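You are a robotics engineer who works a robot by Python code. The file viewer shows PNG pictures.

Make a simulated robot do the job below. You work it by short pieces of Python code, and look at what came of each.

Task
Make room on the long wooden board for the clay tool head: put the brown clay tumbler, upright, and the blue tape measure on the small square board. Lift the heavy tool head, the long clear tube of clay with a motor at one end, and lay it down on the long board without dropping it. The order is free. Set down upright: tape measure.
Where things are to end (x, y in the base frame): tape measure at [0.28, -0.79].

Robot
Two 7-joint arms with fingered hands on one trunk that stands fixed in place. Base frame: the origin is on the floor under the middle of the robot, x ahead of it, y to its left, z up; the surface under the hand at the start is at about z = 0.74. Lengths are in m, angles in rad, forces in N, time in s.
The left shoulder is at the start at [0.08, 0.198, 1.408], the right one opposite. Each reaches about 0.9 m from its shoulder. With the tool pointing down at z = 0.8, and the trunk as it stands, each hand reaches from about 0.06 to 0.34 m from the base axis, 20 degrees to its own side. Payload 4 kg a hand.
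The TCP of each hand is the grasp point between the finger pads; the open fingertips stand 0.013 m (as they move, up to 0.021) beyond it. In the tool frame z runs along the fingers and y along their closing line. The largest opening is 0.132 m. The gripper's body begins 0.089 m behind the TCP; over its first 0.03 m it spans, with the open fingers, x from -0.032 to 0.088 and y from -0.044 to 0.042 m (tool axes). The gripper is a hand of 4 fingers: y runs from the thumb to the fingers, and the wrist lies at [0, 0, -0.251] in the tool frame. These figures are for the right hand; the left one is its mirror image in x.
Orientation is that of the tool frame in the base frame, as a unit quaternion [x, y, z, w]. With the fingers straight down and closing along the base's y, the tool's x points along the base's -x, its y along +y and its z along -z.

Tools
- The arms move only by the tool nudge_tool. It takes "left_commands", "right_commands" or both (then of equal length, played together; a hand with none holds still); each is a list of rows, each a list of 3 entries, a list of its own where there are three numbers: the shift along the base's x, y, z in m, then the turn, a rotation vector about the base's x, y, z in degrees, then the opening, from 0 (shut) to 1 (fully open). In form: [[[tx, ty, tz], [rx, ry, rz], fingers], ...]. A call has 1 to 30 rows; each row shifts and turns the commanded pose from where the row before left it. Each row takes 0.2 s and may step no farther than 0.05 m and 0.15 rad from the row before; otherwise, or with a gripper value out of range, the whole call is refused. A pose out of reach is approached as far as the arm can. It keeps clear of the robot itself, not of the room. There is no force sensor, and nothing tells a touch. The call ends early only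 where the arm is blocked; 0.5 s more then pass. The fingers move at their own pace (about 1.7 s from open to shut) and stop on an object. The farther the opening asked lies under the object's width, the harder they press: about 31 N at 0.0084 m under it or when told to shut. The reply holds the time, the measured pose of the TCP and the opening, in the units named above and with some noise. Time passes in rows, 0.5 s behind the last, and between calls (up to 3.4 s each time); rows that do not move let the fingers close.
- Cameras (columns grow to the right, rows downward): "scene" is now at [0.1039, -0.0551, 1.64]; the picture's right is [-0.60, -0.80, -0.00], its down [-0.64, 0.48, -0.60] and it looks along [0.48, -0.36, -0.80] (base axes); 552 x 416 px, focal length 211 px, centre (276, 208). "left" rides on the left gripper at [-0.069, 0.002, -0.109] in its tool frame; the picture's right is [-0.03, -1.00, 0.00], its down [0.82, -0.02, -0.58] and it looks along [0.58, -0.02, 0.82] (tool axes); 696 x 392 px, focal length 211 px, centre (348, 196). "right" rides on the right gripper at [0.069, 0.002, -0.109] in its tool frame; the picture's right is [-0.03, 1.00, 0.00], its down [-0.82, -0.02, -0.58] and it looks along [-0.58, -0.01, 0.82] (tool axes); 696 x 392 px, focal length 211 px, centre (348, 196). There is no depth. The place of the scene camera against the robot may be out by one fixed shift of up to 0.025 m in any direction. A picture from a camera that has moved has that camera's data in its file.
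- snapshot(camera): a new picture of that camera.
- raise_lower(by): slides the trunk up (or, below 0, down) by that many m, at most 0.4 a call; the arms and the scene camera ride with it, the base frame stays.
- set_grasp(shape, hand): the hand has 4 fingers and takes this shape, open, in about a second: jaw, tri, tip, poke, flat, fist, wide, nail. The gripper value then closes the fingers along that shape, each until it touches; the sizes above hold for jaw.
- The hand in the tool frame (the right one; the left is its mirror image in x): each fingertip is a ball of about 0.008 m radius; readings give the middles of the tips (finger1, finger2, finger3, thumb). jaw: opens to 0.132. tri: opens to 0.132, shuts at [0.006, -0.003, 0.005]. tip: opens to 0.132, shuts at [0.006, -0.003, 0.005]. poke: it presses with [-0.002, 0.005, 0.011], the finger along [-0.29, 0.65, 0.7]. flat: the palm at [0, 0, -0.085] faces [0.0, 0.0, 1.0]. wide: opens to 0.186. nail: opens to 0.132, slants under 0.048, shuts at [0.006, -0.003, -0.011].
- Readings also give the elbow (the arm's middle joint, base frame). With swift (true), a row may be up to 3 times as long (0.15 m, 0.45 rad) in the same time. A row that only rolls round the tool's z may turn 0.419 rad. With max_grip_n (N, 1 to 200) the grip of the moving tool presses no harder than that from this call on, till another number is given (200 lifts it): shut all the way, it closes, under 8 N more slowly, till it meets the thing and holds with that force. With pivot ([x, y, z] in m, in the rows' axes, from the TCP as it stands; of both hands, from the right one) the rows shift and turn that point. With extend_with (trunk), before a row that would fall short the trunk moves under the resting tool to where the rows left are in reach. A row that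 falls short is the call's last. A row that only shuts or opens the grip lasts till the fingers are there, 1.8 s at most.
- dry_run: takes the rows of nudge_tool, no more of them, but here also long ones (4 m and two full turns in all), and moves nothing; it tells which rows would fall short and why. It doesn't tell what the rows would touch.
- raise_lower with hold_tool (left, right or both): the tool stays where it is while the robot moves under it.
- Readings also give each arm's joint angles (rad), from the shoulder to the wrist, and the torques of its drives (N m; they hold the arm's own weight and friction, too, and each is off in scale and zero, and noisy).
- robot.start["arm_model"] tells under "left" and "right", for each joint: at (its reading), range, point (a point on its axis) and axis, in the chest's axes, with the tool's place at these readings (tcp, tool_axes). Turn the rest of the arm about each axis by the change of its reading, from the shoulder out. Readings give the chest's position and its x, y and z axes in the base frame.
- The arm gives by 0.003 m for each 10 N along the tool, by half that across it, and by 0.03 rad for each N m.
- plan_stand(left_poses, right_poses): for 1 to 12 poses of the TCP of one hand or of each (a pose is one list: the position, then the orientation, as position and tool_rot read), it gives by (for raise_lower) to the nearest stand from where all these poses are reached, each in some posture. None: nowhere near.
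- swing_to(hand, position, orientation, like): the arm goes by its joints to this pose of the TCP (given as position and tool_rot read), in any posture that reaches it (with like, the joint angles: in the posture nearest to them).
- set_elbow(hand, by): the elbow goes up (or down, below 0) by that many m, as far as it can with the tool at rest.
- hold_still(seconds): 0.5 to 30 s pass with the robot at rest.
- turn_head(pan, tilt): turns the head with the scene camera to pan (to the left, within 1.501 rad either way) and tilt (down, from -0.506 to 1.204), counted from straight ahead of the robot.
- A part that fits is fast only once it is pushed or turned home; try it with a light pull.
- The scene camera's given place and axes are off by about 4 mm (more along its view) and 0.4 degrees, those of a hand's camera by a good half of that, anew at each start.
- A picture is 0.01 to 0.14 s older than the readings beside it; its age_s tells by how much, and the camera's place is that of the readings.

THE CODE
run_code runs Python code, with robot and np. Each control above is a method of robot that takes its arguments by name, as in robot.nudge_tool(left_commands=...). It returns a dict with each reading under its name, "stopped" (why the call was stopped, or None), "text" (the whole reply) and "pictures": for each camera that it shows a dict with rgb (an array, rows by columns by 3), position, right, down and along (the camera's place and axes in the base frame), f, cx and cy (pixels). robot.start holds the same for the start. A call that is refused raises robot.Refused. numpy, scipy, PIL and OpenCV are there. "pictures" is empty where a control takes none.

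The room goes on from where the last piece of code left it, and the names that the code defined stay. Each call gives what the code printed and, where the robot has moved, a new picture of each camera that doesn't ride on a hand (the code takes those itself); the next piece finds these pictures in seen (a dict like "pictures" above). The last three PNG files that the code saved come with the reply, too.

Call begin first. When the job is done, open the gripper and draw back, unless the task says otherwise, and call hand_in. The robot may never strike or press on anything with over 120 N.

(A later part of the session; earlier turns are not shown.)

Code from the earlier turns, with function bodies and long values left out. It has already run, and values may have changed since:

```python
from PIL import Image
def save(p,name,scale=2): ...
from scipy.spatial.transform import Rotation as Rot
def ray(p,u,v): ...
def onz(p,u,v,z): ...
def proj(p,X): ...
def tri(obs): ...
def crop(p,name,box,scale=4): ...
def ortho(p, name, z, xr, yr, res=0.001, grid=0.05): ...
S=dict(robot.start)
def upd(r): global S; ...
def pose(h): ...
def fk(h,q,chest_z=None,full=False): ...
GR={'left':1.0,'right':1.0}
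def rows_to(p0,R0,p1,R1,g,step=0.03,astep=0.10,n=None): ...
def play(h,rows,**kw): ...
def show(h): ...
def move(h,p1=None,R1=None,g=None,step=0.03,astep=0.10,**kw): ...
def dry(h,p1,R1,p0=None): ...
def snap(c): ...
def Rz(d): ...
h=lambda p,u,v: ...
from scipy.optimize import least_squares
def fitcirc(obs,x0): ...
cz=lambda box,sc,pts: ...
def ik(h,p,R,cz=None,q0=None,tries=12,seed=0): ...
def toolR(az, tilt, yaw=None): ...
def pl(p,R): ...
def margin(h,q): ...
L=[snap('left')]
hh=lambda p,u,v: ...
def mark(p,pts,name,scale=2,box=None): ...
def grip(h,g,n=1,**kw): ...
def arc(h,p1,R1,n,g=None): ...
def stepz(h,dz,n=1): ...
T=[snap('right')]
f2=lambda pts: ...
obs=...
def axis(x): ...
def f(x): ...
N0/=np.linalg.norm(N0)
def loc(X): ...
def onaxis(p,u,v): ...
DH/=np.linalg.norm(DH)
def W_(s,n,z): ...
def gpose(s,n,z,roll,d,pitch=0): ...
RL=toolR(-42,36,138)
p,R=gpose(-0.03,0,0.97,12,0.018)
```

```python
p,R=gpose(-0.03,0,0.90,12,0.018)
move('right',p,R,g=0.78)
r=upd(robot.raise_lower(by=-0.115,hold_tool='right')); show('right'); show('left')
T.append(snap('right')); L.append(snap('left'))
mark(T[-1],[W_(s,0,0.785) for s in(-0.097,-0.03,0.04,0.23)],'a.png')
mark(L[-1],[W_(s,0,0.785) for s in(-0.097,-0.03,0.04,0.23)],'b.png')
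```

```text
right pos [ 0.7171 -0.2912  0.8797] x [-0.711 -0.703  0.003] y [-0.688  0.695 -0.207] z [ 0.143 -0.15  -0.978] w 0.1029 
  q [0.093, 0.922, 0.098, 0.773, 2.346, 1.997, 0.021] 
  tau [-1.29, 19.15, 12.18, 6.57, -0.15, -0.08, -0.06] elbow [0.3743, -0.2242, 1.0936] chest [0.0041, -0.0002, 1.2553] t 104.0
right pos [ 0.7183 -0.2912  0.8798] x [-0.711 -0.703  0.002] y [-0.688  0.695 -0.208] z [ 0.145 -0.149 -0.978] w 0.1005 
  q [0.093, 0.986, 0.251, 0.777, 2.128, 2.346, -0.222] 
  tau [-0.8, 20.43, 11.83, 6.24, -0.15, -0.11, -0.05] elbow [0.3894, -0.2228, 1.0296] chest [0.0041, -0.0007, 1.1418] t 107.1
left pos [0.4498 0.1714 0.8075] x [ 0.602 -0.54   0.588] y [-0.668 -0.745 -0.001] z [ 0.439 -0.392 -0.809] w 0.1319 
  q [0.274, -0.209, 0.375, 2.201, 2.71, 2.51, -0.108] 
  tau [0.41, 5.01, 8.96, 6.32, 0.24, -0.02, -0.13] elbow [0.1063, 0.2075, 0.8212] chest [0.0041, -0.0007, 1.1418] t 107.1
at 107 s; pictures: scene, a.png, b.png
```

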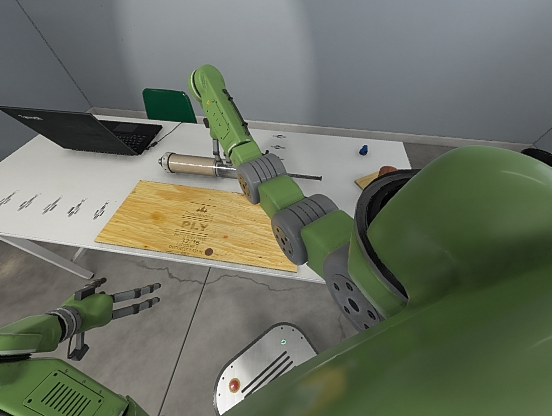

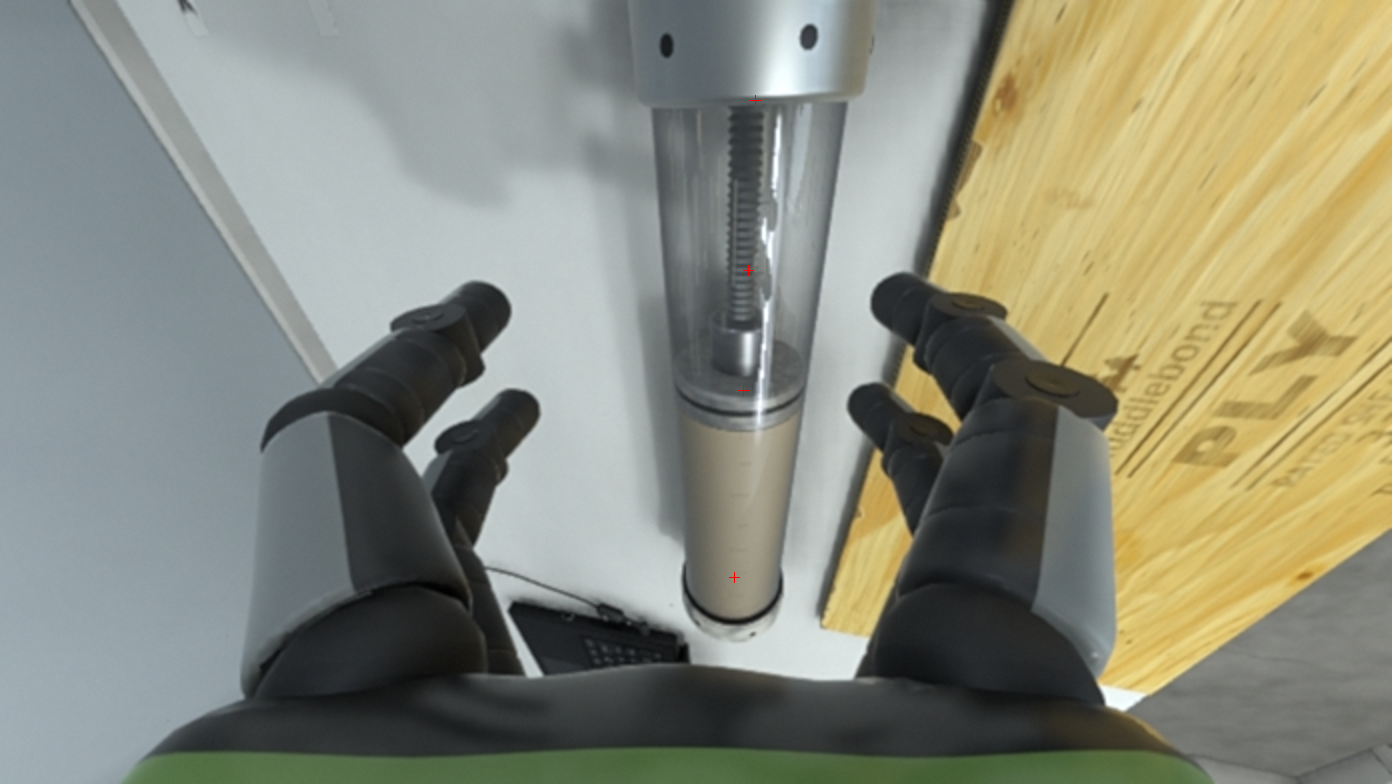

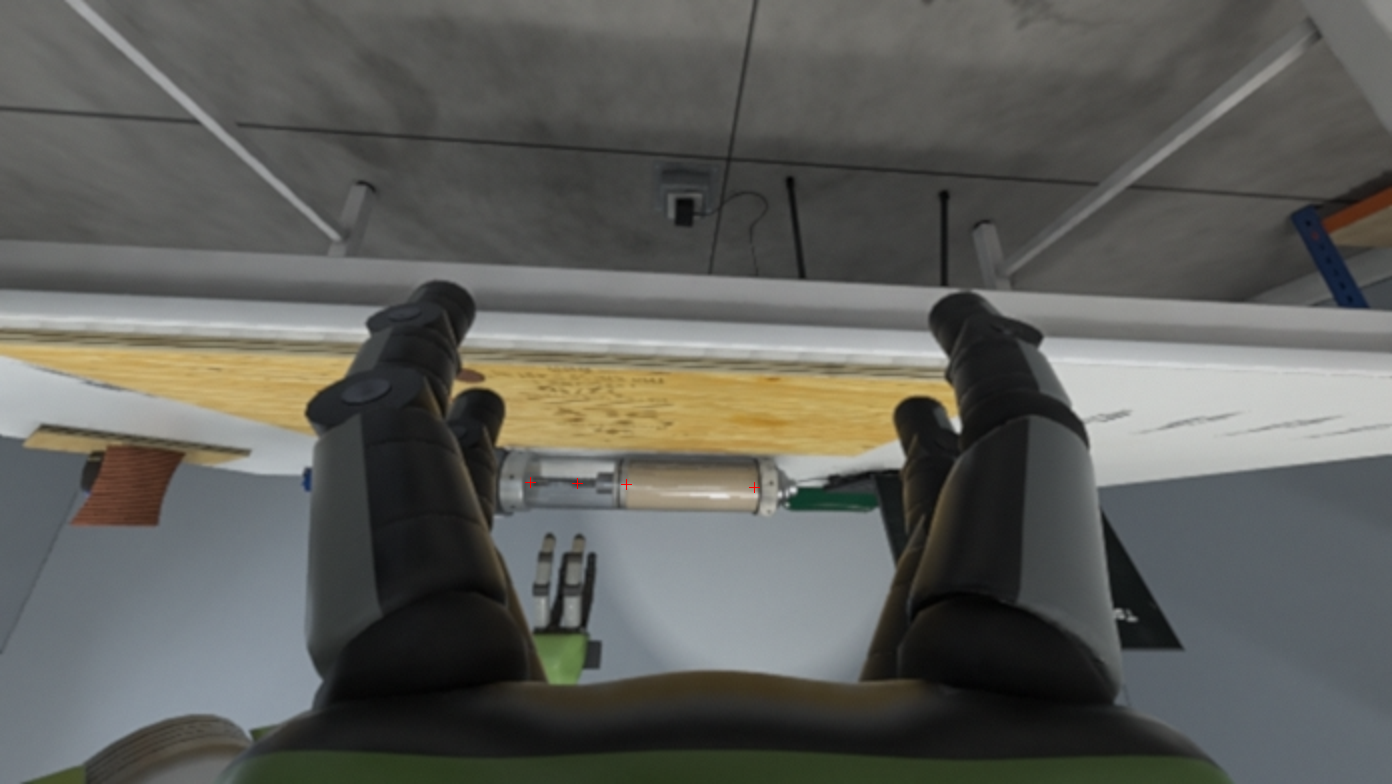

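```python
obs2=[(T[-1],f2([(653,108),(672,370),(686,560),(847,104),(808,370),(783,560)])),
      (L[-1],f2([(640,459),(750,459),(640,510),(750,513),(560,459),(560,509)]))]
obs_old=obs; obs=obs2+obs_old[:3]
s_=least_squares(f,[0,0.785,0.77,0,0.037]); print(s_.x,np.degrees(s_.x[2:4]),np.round(s_.fun,4))
obs=obs2
s_=least_squares(f,[0,0.785,0.77,0,0.037]); print(s_.x,np.degrees(s_.x[2:4]),np.round(s_.fun,4)); c_,d_=axis(s_.x); print(loc(c_))
move('left',[0.44,0.16,0.81],toolR(-52,36,128))
p,R=gpose(-0.03,0.002,0.83,12,0.018)
move('right',p,R,g=0.74,step=0.012)
T.append(snap('right')); L.append(snap('left'))
mark(T[-1],[W_(s,0.002,0.785) for s in(-0.097,-0.03,0.04,0.23)],'a.png')
def side(name,p=None,box=(220,190,460,350),sc=5):
    p=L[-1] if p is None else p
    im=Image.fromarray(p['rgb']).crop(box); im.resize((im.width*sc,im.height*sc),Image.BICUBIC).rotate(180).save(name)
side('b.png')
```

```text
[-0.0043  0.7844  0.7818 -0.0106  0.0374] [44.7965 -0.6083] [ 0.0016  0.0021  0.0028 -0.0022 -0.0024 -0.0006 -0.0016  0.001  -0.0004
  0.0027 -0.0034 -0.001   0.0028  0.0006  0.0023 -0.0025 -0.0026 -0.0005
  0.0012 -0.0022  0.0014  0.0011 -0.0004  0.0001 -0.0001  0.0015 -0.0012
 -0.0002]
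[-0.0023  0.7851  0.7837 -0.0105  0.0373] [44.9046 -0.5997] [-0.0006  0.0002  0.0011  0.     -0.0004  0.0011 -0.0004  0.0021 -0.0011
  0.002  -0.0022 -0.0017]
[-0.      0.0025  0.7851]
left pos [0.441  0.16   0.8109] x [ 0.499 -0.637  0.588] y [-0.787 -0.617 -0.   ] z [ 0.363 -0.462 -0.809] w 0.1319 
  q [0.286, -0.202, 0.442, 2.138, 2.632, 2.712, -0.384] 
  tau [0.38, 5.13, 9.27, 5.91, 0.25, 0.16, -0.12] elbow [0.1198, 0.208, 0.8177] chest [0.003, -0.0003, 1.1373] t 108.0
right pos [ 0.7197 -0.2913  0.8121] x [-0.711 -0.703  0.003] y [-0.688  0.695 -0.207] z [ 0.143 -0.15  -0.978] w 0.0953 
  q [0.094, 0.955, 0.145, 0.798, 2.255, 2.154, -0.084] 
  tau [-0.77, 19.61, 12.44, 6.82, -0.11, -0.09, -0.09] elbow [0.3818, -0.2301, 0.9983] chest [0.0033, -0.0003, 1.1373] t 109.6
at 110 s; pictures: scene, a.png, b.png
```

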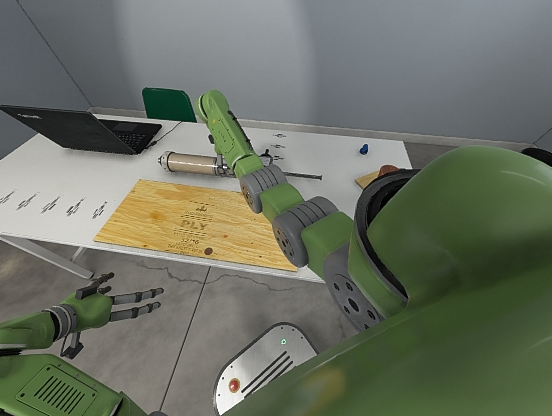

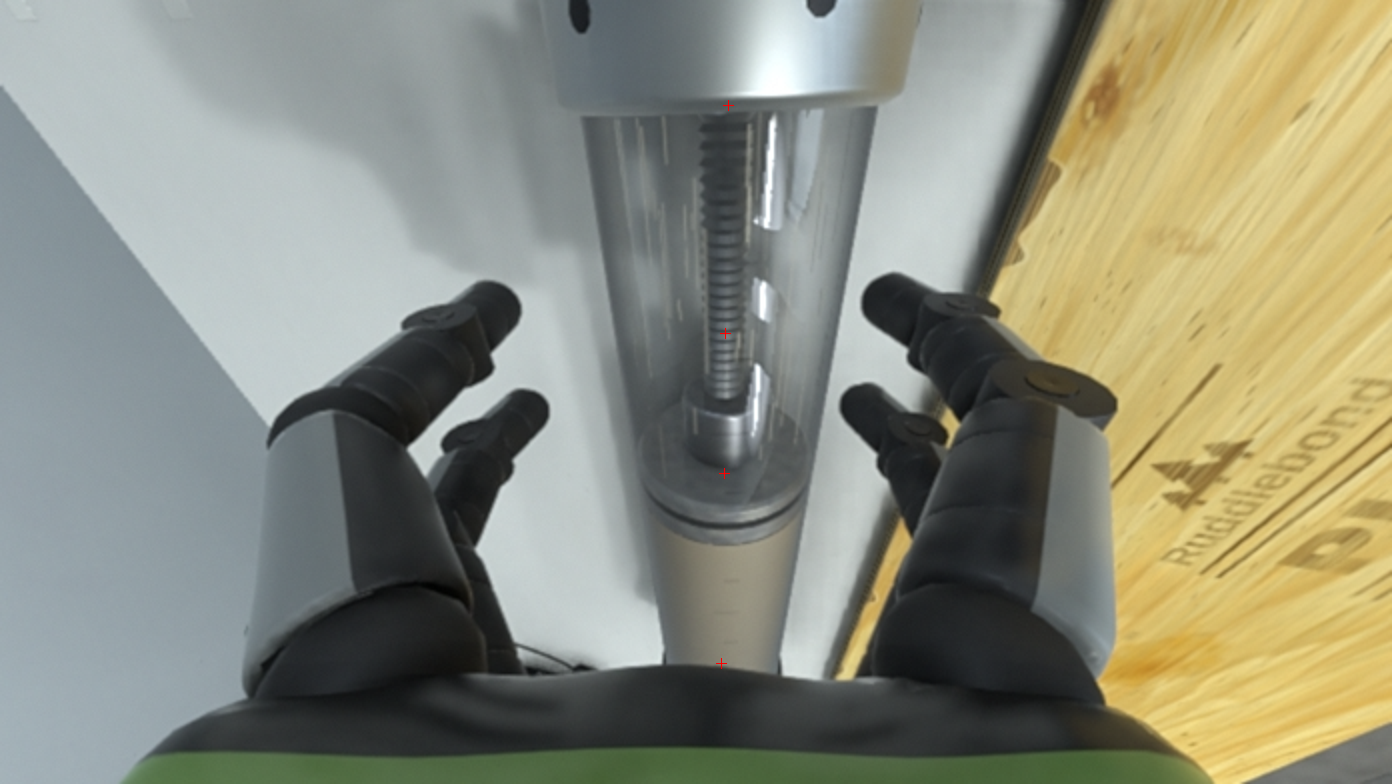

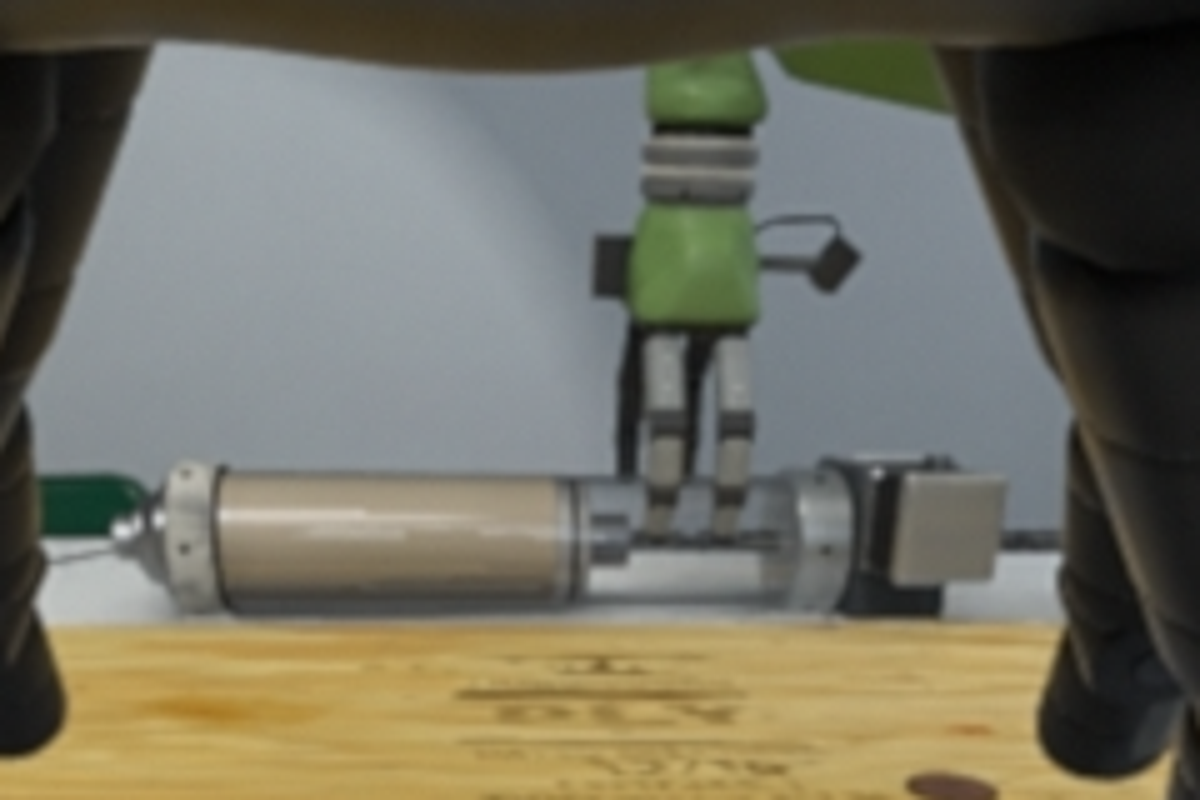

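```python
def avg(h='right',n=5):
    ts=[];ps=[];qs=[]
    for i in range(n):
        upd(robot.hold_still(seconds=0.5)); ts.append(S[h+'_joint torques']); ps.append(S[h+'_position']);qs.append(S[h+'_joint angles'])
    return np.mean(ts,0),np.mean(ps,0),np.mean(qs,0)
p,R=gpose(-0.03,0.002,0.795,12,0.018)
move('right',p,R,step=0.008)
p,R=gpose(-0.03,0.002,0.785,12,0.018); GP,GRot=p,R
move('right',p,R,g=0.70,step=0.005)
tau0,pp,qq=avg(); print(tau0,pp)
T.append(snap('right')); save(T[-1],'a.png')
play('right',[[[0,0,0],[0,0,0],g] for g in (0.62,0.56,0.5,0.46,0.42,0.38,0.3)],max_grip_n=200)
grip('right',0.0,2)
tau1,pp1,qq1=avg(); print(tau1,pp1)
T.append(snap('right')); save(T[-1],'b.png'); TG0=T[-1]
L.append(snap('left')); side('c.png'); LG0=L[-1]
```

```text
right pos [ 0.719  -0.2918  0.7778] x [-0.711 -0.703 -0.006] y [-0.688  0.697 -0.205] z [ 0.148 -0.141 -0.979] w 0.0953 
  q [0.098, 0.937, 0.093, 0.796, 2.33, 2.04, -0.01] 
  tau [-1.17, 20.19, 11.93, 6.32, 0.01, -0.25, 0.0] elbow [0.3767, -0.2269, 0.984] chest [0.0032, -0.0002, 1.1373] t 111.1
right pos [ 0.72   -0.2921  0.7677] x [-0.711 -0.703  0.004] y [-0.687  0.694 -0.213] z [ 0.147 -0.154 -0.977] w 0.0896 
  q [0.093, 0.942, 0.072, 0.784, 2.342, 1.997, 0.019] 
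  tau [-0.67, 19.57, 12.39, 7.02, -0.11, -0.16, -0.09] elbow [0.3736, -0.225, 0.9794] chest [0.0032, -0.0002, 1.1373] t 112.2
[-0.99  19.636 12.132  6.57  -0.094 -0.186 -0.036] [ 0.7201 -0.2923  0.7679]
right pos [ 0.7206 -0.2933  0.7619] x [-0.712 -0.702  0.01 ] y [-0.688  0.695 -0.209] z [ 0.139 -0.156 -0.978] w 0.0541 
  q [0.094, 0.948, 0.065, 0.773, 2.344, 1.99, 0.021] 
  tau [-1.61, 23.58, 15.77, 9.2, -0.2, 0.32, 0.11] elbow [0.3776, -0.222, 0.9832] chest [0.0052, -0.0015, 1.138] t 118.6
  tips [[0.0176, 0.0359, 0.0051], [-0.0177, 0.0365, 0.0046], [-0.0182, -0.031, 0.0045], [0.0189, -0.032, 0.0023]]
[-1.41  23.982 15.858  9.404 -0.132  0.374  0.072] [ 0.7208 -0.2932  0.7624]
at 121 s; pictures: scene, a.png, b.png, c.png
```

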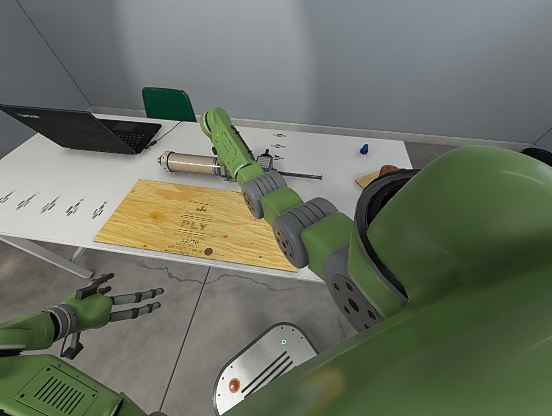

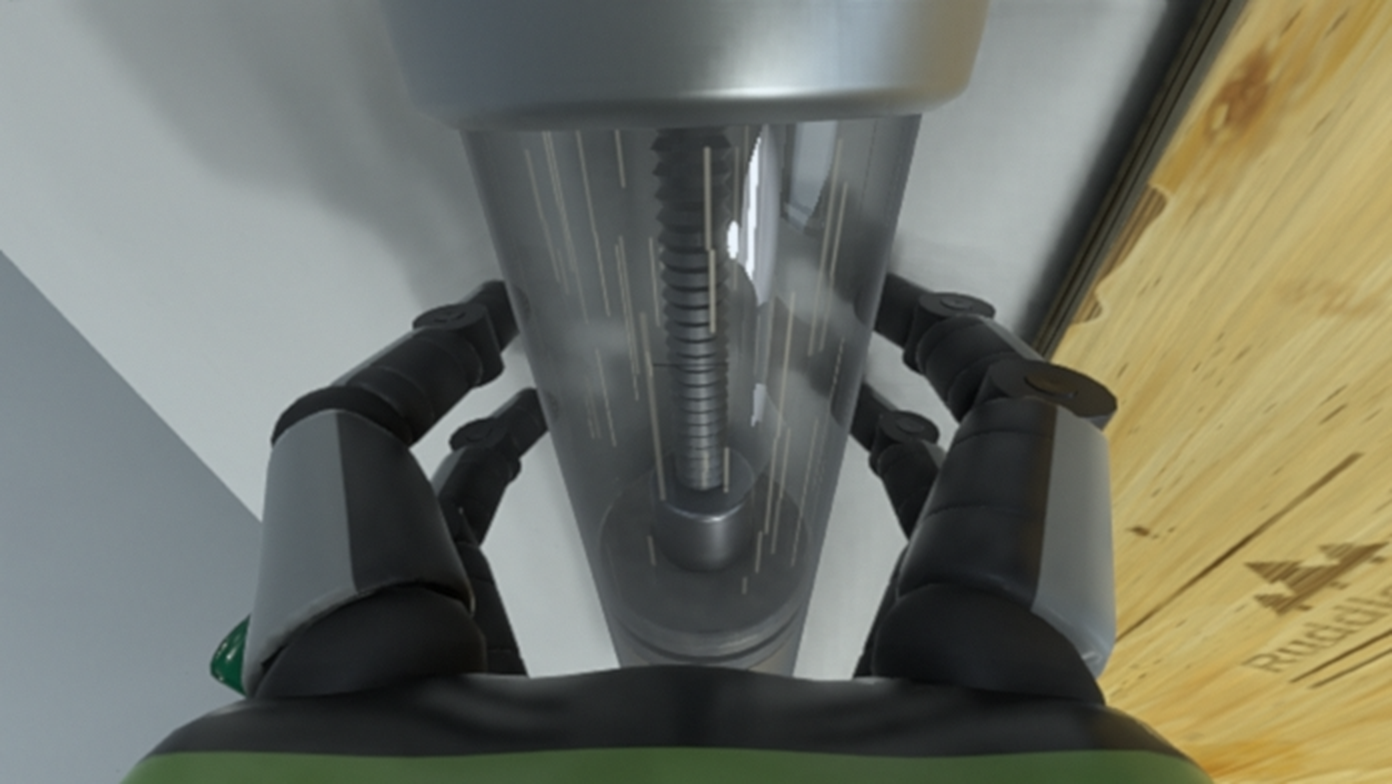

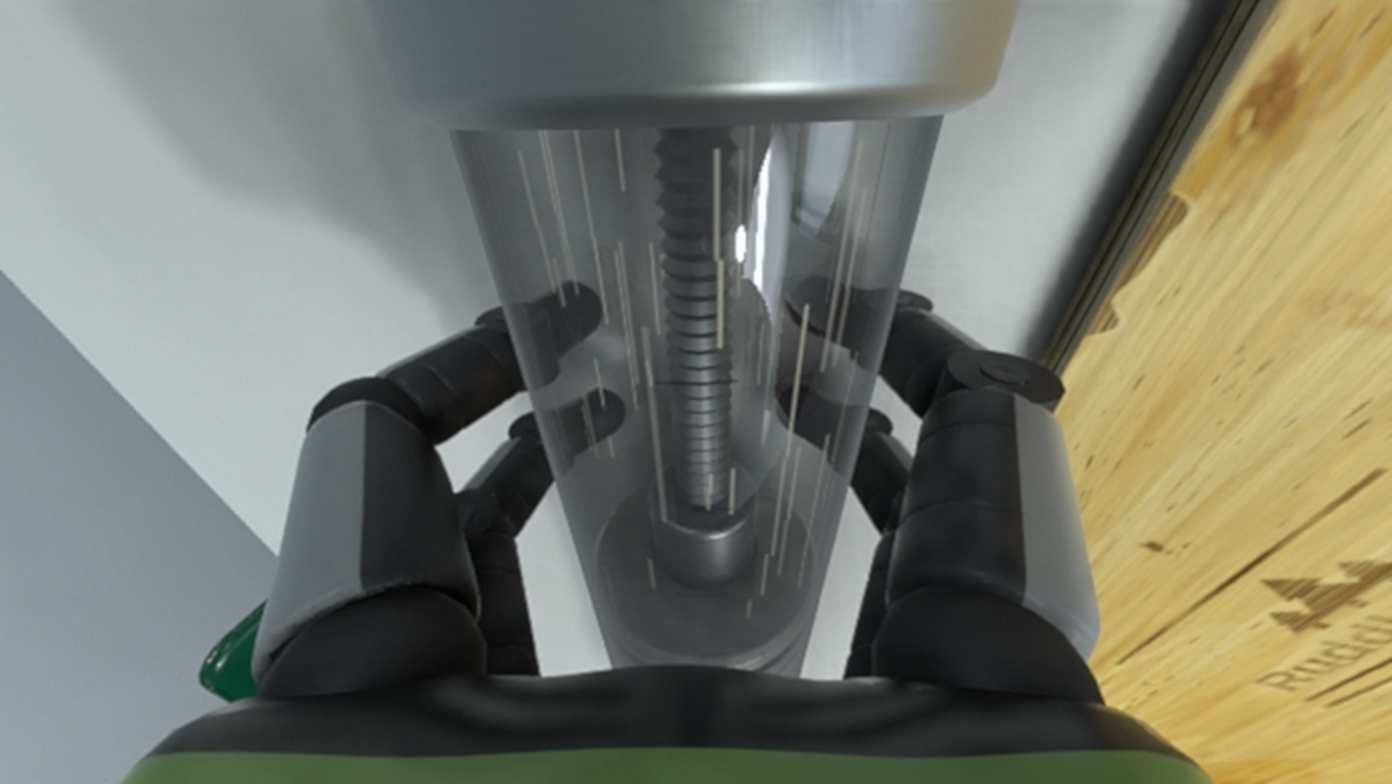

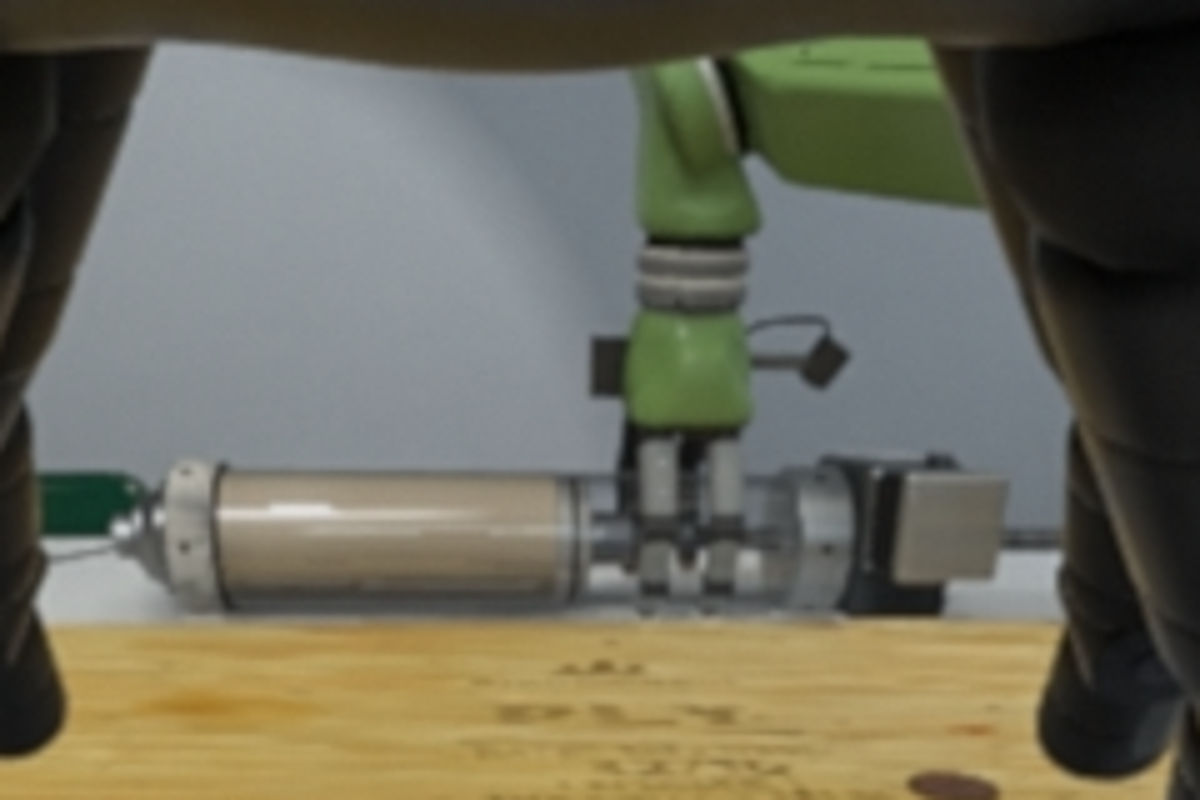

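```python
def jac(h,q):
    p,R=fk(h,q); J=np.zeros((6,7))
    for i in range(7):
        dq=np.array(q,float);dq[i]+=1e-5; p2,R2=fk(h,dq)
        J[:3,i]=(p2-p)/1e-5; J[3:,i]=Rot.from_matrix(R2@R.T).as_rotvec()/1e-5
    return J
SIG=np.array([1,1.2,0.9,0.6,0.1,0.1,0.05])
def wrench(q,dt):
    # force and moment that the hand exerts: Fz, moment about N0, about DH (at the TCP)
    J=jac('right',q); B=np.zeros((6,3));B[2,0]=1;B[3:,1]=N0;B[3:,2]=DH
    A=J.T@B; x=np.linalg.lstsq(A/SIG[:,None],dt/SIG,rcond=None)[0]
    # r x (0,0,F): r=ds*DH+dn*N0
    ds=x[1]/x[0]/(np.cross(DH,[0,0,1])@N0); dn=x[2]/x[0]/(np.cross(N0,[0,0,1])@DH)
    return 'F %.1f  Mn %.2f Md %.2f  ds %.3f dn %.3f'%(x[0],x[1],x[2],ds,dn),np.round(dt-A@x,2)
def liftstep(dz,n=2):
    play('right',[[[0,0,dz/n],[0,0,0],0]]*n)
    t,p,q=avg(n=2); print(p,S['right_width'],pose('right')[1].as_matrix()[2].round(3),wrench(q,t-tau0)); 
print(wrench(qq1,tau1-tau0))
for i in range(4): liftstep(0.004)
print(S['right_fingertips'],S['right_joint torques'])
T.append(snap('right')); save(T[-1],'b.png')
L.append(snap('left')); side('c.png')
```

```text
('F 9.3  Mn -0.17 Md 0.98  ds -0.018 dn -0.105', array([-0.42, -0.78, -0.13,  0.48, -0.2 ,  0.16,  0.15]))
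[ 0.7206 -0.2929  0.7631] 0.0531 [ 0.013 -0.21  -0.978] ('F 14.5  Mn -0.36 Md 0.92  ds -0.025 dn -0.063', array([ 0.33, -0.37, -0.21,  0.32, -0.23,  0.18,  0.18]))
[ 0.7184 -0.2931  0.7625] 0.0526 [ 0.012 -0.208 -0.978] ('F 20.0  Mn -0.46 Md 0.60  ds -0.023 dn -0.030', array([ 0.92, -0.61, -0.25,  0.47, -0.16,  0.13,  0.12]))
[ 0.7167 -0.2922  0.7617] 0.0529 [ 0.017 -0.204 -0.979] ('F 25.7  Mn -0.55 Md 0.34  ds -0.021 dn -0.013', array([ 1.45, -0.52, -0.26,  0.43, -0.12,  0.1 ,  0.09]))
[ 0.7199 -0.2948  0.7698] 0.0524 [ 0.02  -0.218 -0.976] ('F 30.2  Mn 1.01 Md -0.03  ds 0.033 dn 0.001', array([-0.16, -0.36, -0.46,  0.49, -0.16,  0.13,  0.12]))
[[0.0176, 0.0359, 0.0051], [-0.0187, 0.0361, 0.0047], [-0.0178, -0.0291, 0.0036], [0.0191, -0.0312, 0.0018]] [-1.46, 39.1, 27.63, 18.13, -0.6, -1.39, 0.29]
at 128 s; pictures: scene, b.png, c.png
```

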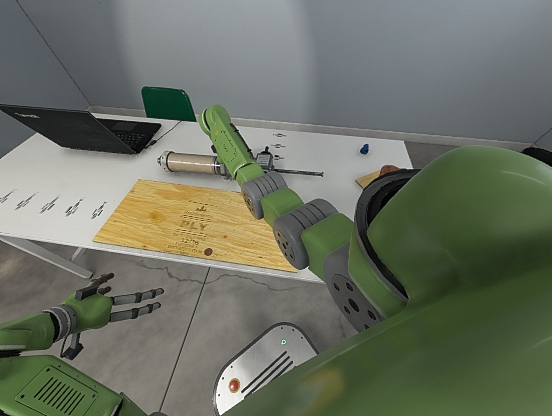

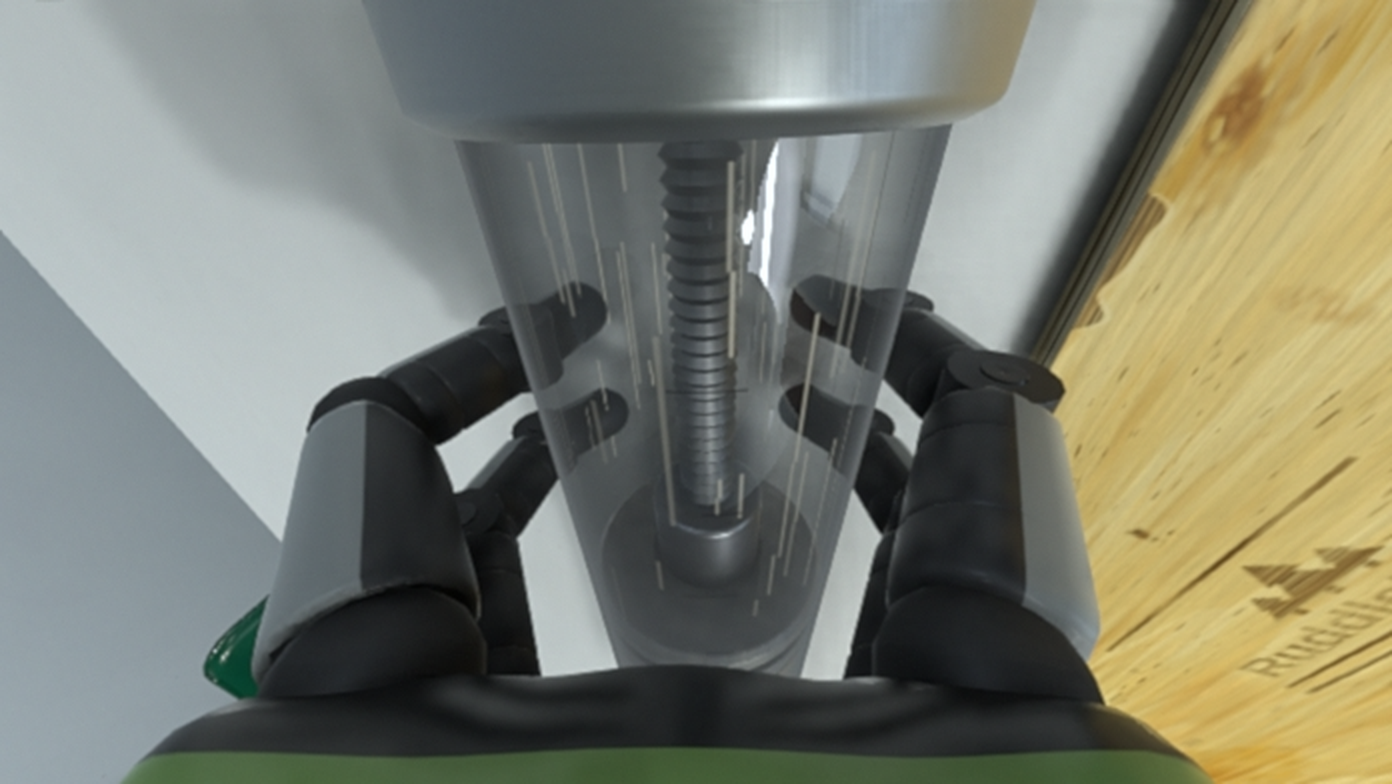

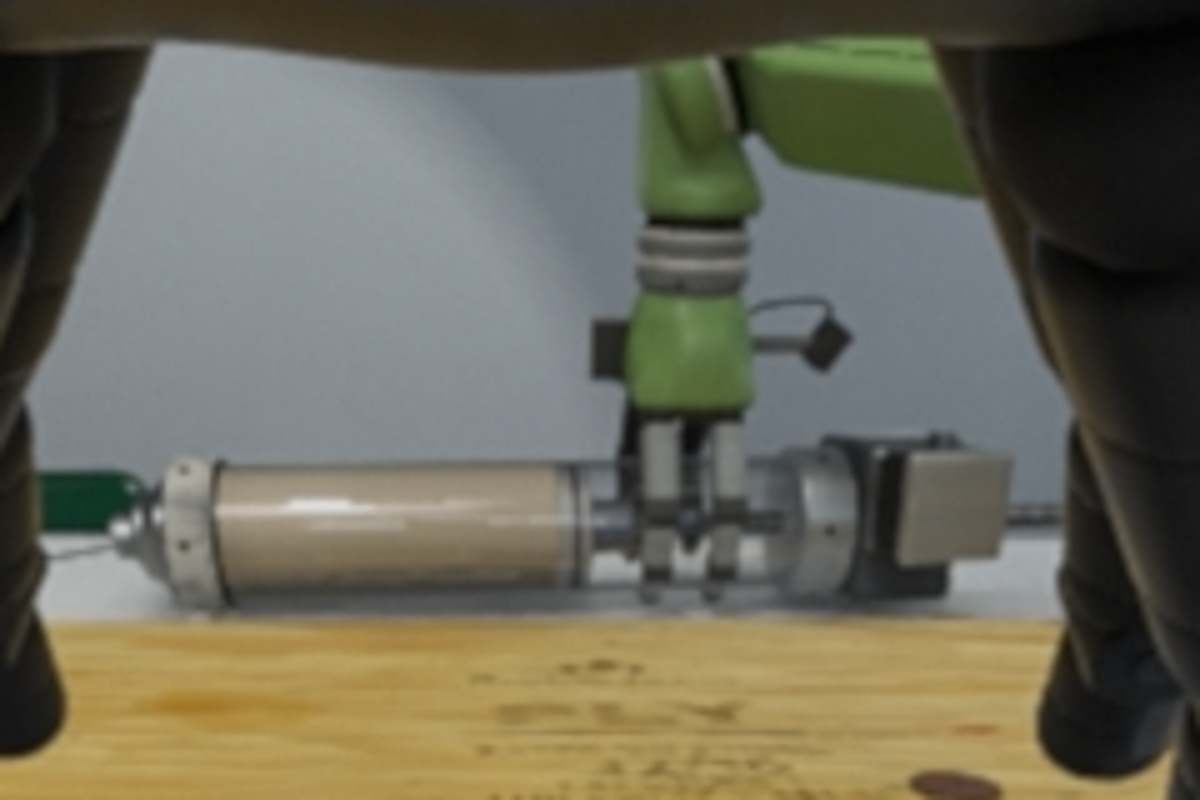

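```python
for i in range(2): liftstep(0.003)
print(S['right_fingertips'],S['right_joint torques'])
T.append(snap('right')); save(T[-1],'b.png')
L.append(snap('left')); side('c.png')
```

```text
[ 0.7204 -0.2944  0.7744] 0.0517 [ 0.021 -0.215 -0.976] ('F 30.8  Mn 0.89 Md 0.11  ds 0.029 dn -0.004', array([ 0.11, -0.51, -0.34,  0.48, -0.18,  0.14,  0.13]))
[ 0.7199 -0.2933  0.7761] 0.0517 [ 0.025 -0.216 -0.976] ('F 30.4  Mn 0.70 Md -0.15  ds 0.023 dn 0.005', array([ 1.46, -0.14, -0.42,  0.36, -0.33,  0.27,  0.24]))
[[0.0176, 0.0359, 0.0051], [-0.0185, 0.0368, 0.0051], [-0.0178, -0.0291, 0.0036], [0.0187, -0.0299, 0.0017]] [0.37, 39.45, 27.38, 18.02, -1.17, -1.43, 0.35]
at 131 s; pictures: scene, b.png, c.png
```

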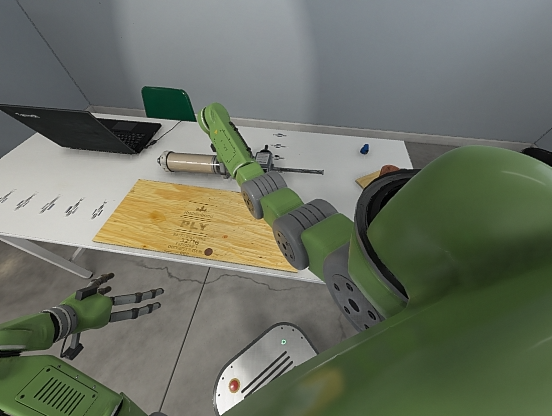

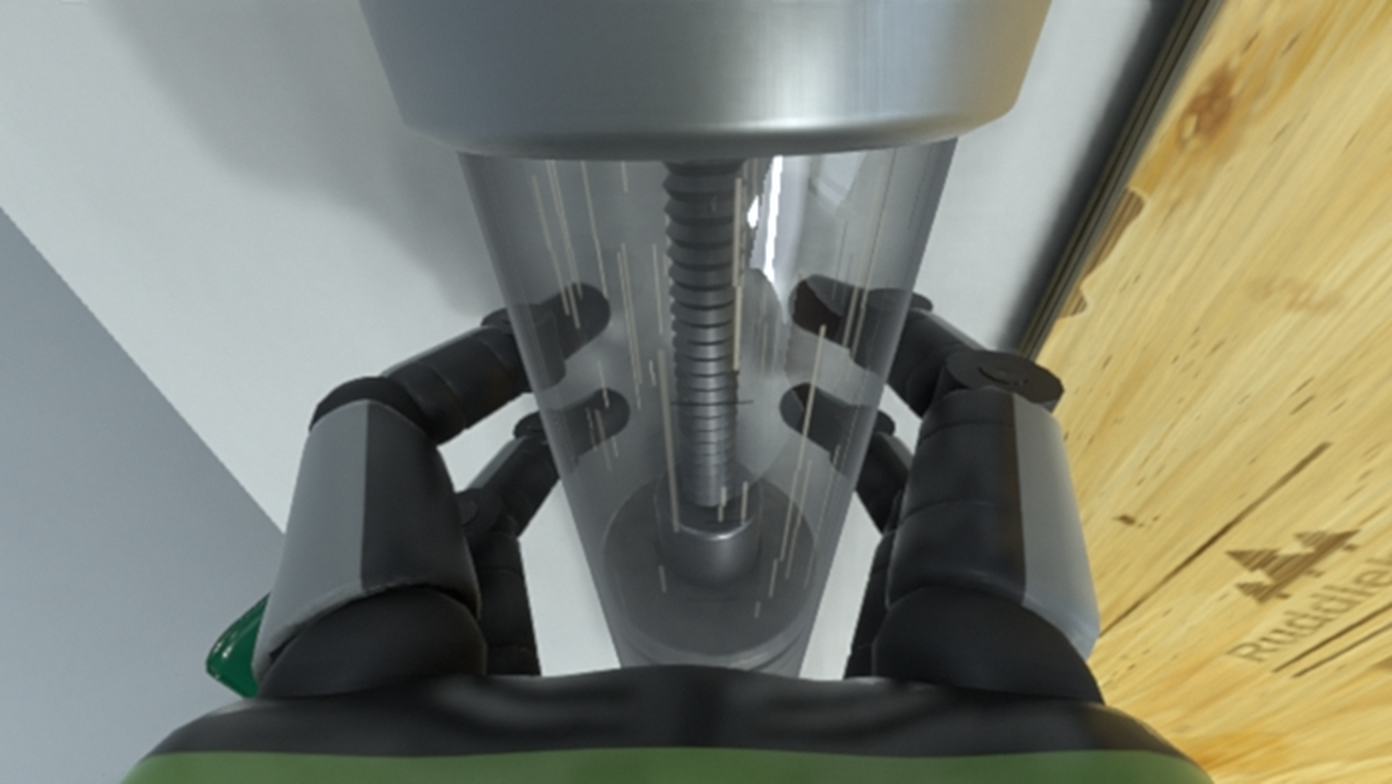

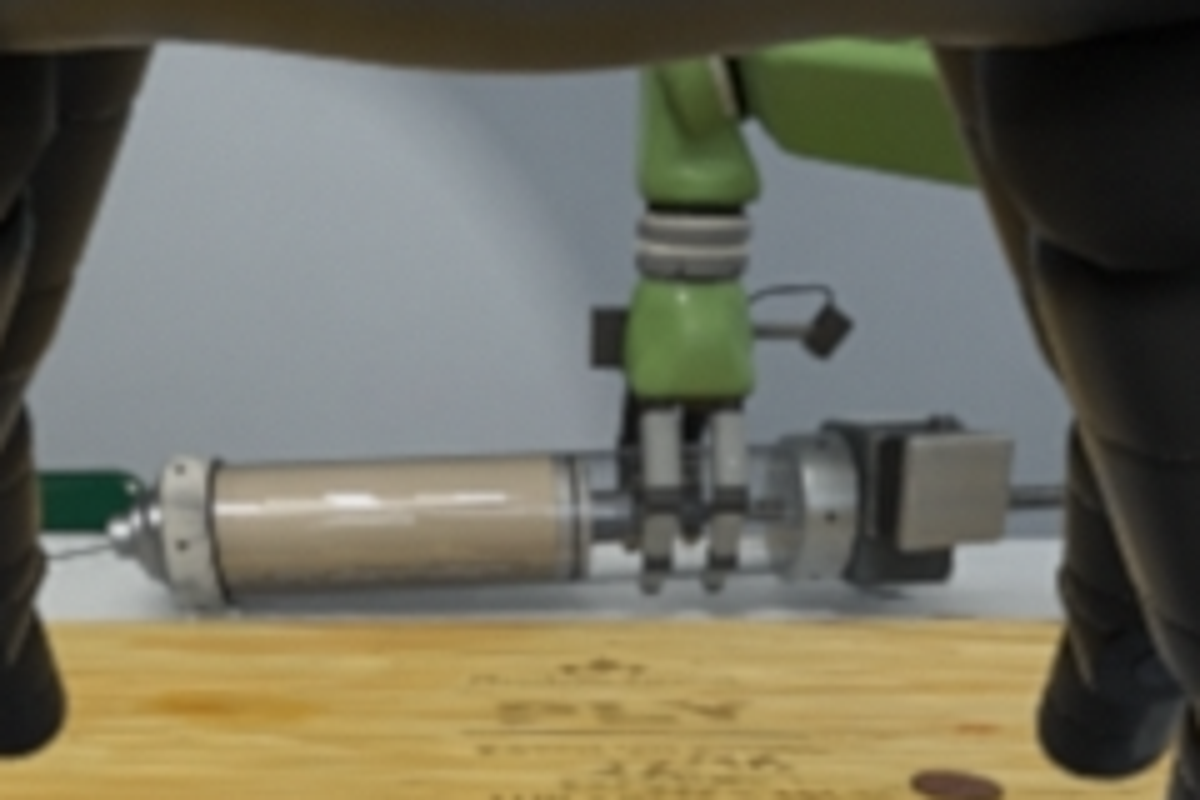

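```python
for i in range(4): liftstep(-0.0045,3)
liftstep(-0.004,3)
play('right',[[[0,0,0],[0,0,0],g] for g in (0.33,0.36,0.39,0.42,0.45,0.5,0.56,0.62,0.68,0.74)]); GR['right']=0.74; show('right')
T.append(snap('right')); save(T[-1],'b.png')
L.append(snap('left')); side('c.png')
for czz in [1.137,1.09]:
 for s in [0.02,0.04]:
  for roll,pitch in [(12,0),(12,6),(14,4),(12,10)]:
    p,R=gpose(s,0.002,0.785,roll,0.018,pitch)
    e,q=ik('right',p,R,czz,tries=1)
    p2,R2=gpose(s+0.06,-0.22,0.85,roll,0.018,pitch)
    e2,q2=ik('right',p2,R2,czz,tries=1)
    print(czz,s,roll,pitch,round(e,3),q.round(2),round(e2,3),q2.round(2),R.as_matrix()[:,2]@DH)
```

```text
[ 0.7204 -0.2946  0.7712] 0.0516 [ 0.017 -0.217 -0.976] ('F 30.1  Mn 0.89 Md -0.02  ds 0.030 dn 0.001', array([ 0.39, -0.47, -0.34,  0.47, -0.26,  0.2 ,  0.19]))
[ 0.7198 -0.2949  0.7677] 0.0516 [ 0.013 -0.218 -0.976] ('F 29.3  Mn 0.94 Md -0.04  ds 0.032 dn 0.001', array([-0.05, -0.2 , -0.36,  0.34, -0.2 ,  0.15,  0.14]))
[ 0.7202 -0.2937  0.7623] 0.0511 [ 0.006 -0.217 -0.976] ('F 28.8  Mn 0.63 Md -0.01  ds 0.022 dn 0.000', array([-0.1 , -0.18, -0.31,  0.3 , -0.19,  0.14,  0.14]))
[ 0.7217 -0.294   0.762 ] 0.0513 [ 0.007 -0.214 -0.977] ('F 24.9  Mn 0.71 Md 0.07  ds 0.029 dn -0.003', array([-0.78, -0.11, -0.29,  0.25, -0.12,  0.09,  0.09]))
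[ 0.7206 -0.2951  0.7608] 0.0514 [ 0.006 -0.213 -0.977] ('F 19.9  Mn 1.16 Md -0.04  ds 0.058 dn 0.002', array([-1.94,  0.22, -0.3 ,  0.1 ,  0.04, -0.03, -0.03]))
right pos [ 0.7208 -0.2929  0.7695] x [-0.711 -0.703  0.003] y [-0.687  0.694 -0.216] z [ 0.15  -0.155 -0.976] w 0.0944 
  q [0.093, 0.939, 0.079, 0.784, 2.34, 2.0, 0.017] 
  tau [-1.0, 19.6, 12.18, 6.74, -0.08, -0.15, -0.06] elbow [0.3744, -0.223, 0.9812] chest [0.0026, -0.0009, 1.1377] t 144.0
1.137 0.02 12 0 0.002 [ 0.03  1.38 -0.21  0.33  2.52  1.6   0.3 ] 0.0 [-0.33  0.62  0.57  0.87  1.92  2.55  0.01] -1.3467792905677347e-17
1.137 0.02 12 6 0.0 [ 0.06  1.11 -0.04  0.63  2.53  1.76  0.19] 0.0 [-0.31  0.57  0.48  1.08  1.98  2.53  0.04] 0.10224426555364705
1.137 0.02 14 4 0.0 [ 0.04  1.1  -0.04  0.63  2.48  1.76  0.21] 0.0 [-0.33  0.57  0.53  1.02  1.95  2.51  0.05] 0.06768440835400849
1.137 0.02 12 10 0.0 [0.08 1.02 0.01 0.73 2.58 1.78 0.17] 0.0 [-0.29  0.54  0.45  1.19  2.06  2.49  0.08] 0.16985354835670552
1.137 0.04 12 0 0.013 [ 0.01  1.38 -0.21  0.33  2.53  1.58  0.33] 0.0 [-0.34  0.74  0.42  0.86  1.96  2.49  0.08] -1.3467792905677347e-17
1.137 0.04 12 6 0.0 [ 0.04  1.38 -0.21  0.33  2.63  1.51  0.34] 0.0 [-0.32  0.67  0.38  1.05  2.04  2.46  0.11] 0.10224426555364705
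1.137 0.04 14 4 0.0 [ 0.02  1.38 -0.21  0.33  2.58  1.51  0.36] 0.0 [-0.34  0.69  0.38  1.02  1.98  2.47  0.1 ] 0.06768440835400849
1.137 0.04 12 10 0.0 [ 0.06  1.14 -0.07  0.59  2.63  1.66  0.25] 0.0 [-0.31  0.63  0.38  1.14  2.1   2.42  0.15] 0.16985354835670552
1.09 0.02 12 0 0.0 [ 0.03  1.28 -0.08  0.49  2.41  1.86  0.16] 0.0 [-0.33  0.62  0.78  0.68  1.86  2.61 -0.05] -1.3467792905677347e-17
1.09 0.02 12 6 0.0 [0.06 1.1  0.03 0.68 2.45 1.93 0.11] 0.0 [-0.31  0.56  0.73  0.89  1.92  2.61 -0.03] 0.10224426555364705
1.09 0.02 14 4 0.0 [0.04 1.09 0.03 0.69 2.4  1.93 0.12] 0.0 [-0.33  0.56  0.74  0.85  1.87  2.6  -0.03] 0.06768440835400849
1.09 0.02 12 10 0.0 [0.08 1.02 0.07 0.78 2.5  1.94 0.1 ] 0.0 [-0.29  0.53  0.66  1.03  1.96  2.6  -0.02] 0.16985354835670552
1.09 0.04 12 0 0.007 [ 0.01  1.45 -0.21  0.33  2.48  1.69  0.28] 0.0 [-0.34  0.74  0.62  0.7   1.89  2.58  0.  ] -1.3467792905677347e-17
1.09 0.04 12 6 0.0 [ 0.04  1.24 -0.07  0.54  2.51  1.8   0.2 ] 0.0 [-0.32  0.67  0.58  0.9   1.95  2.57  0.01] 0.10224426555364705
1.09 0.04 14 4 0.0 [ 0.02  1.24 -0.07  0.54  2.46  1.8   0.22] 0.0 [-0.34  0.68  0.6   0.85  1.91  2.56  0.02] 0.06768440835400849
1.09 0.04 12 10 0.0 [0.06 1.13 0.   0.66 2.55 1.84 0.17] 0.0 [-0.31  0.64  0.52  1.05  1.99  2.56  0.03] 0.16985354835670552
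at 144 s; pictures: scene, b.png, c.png
```

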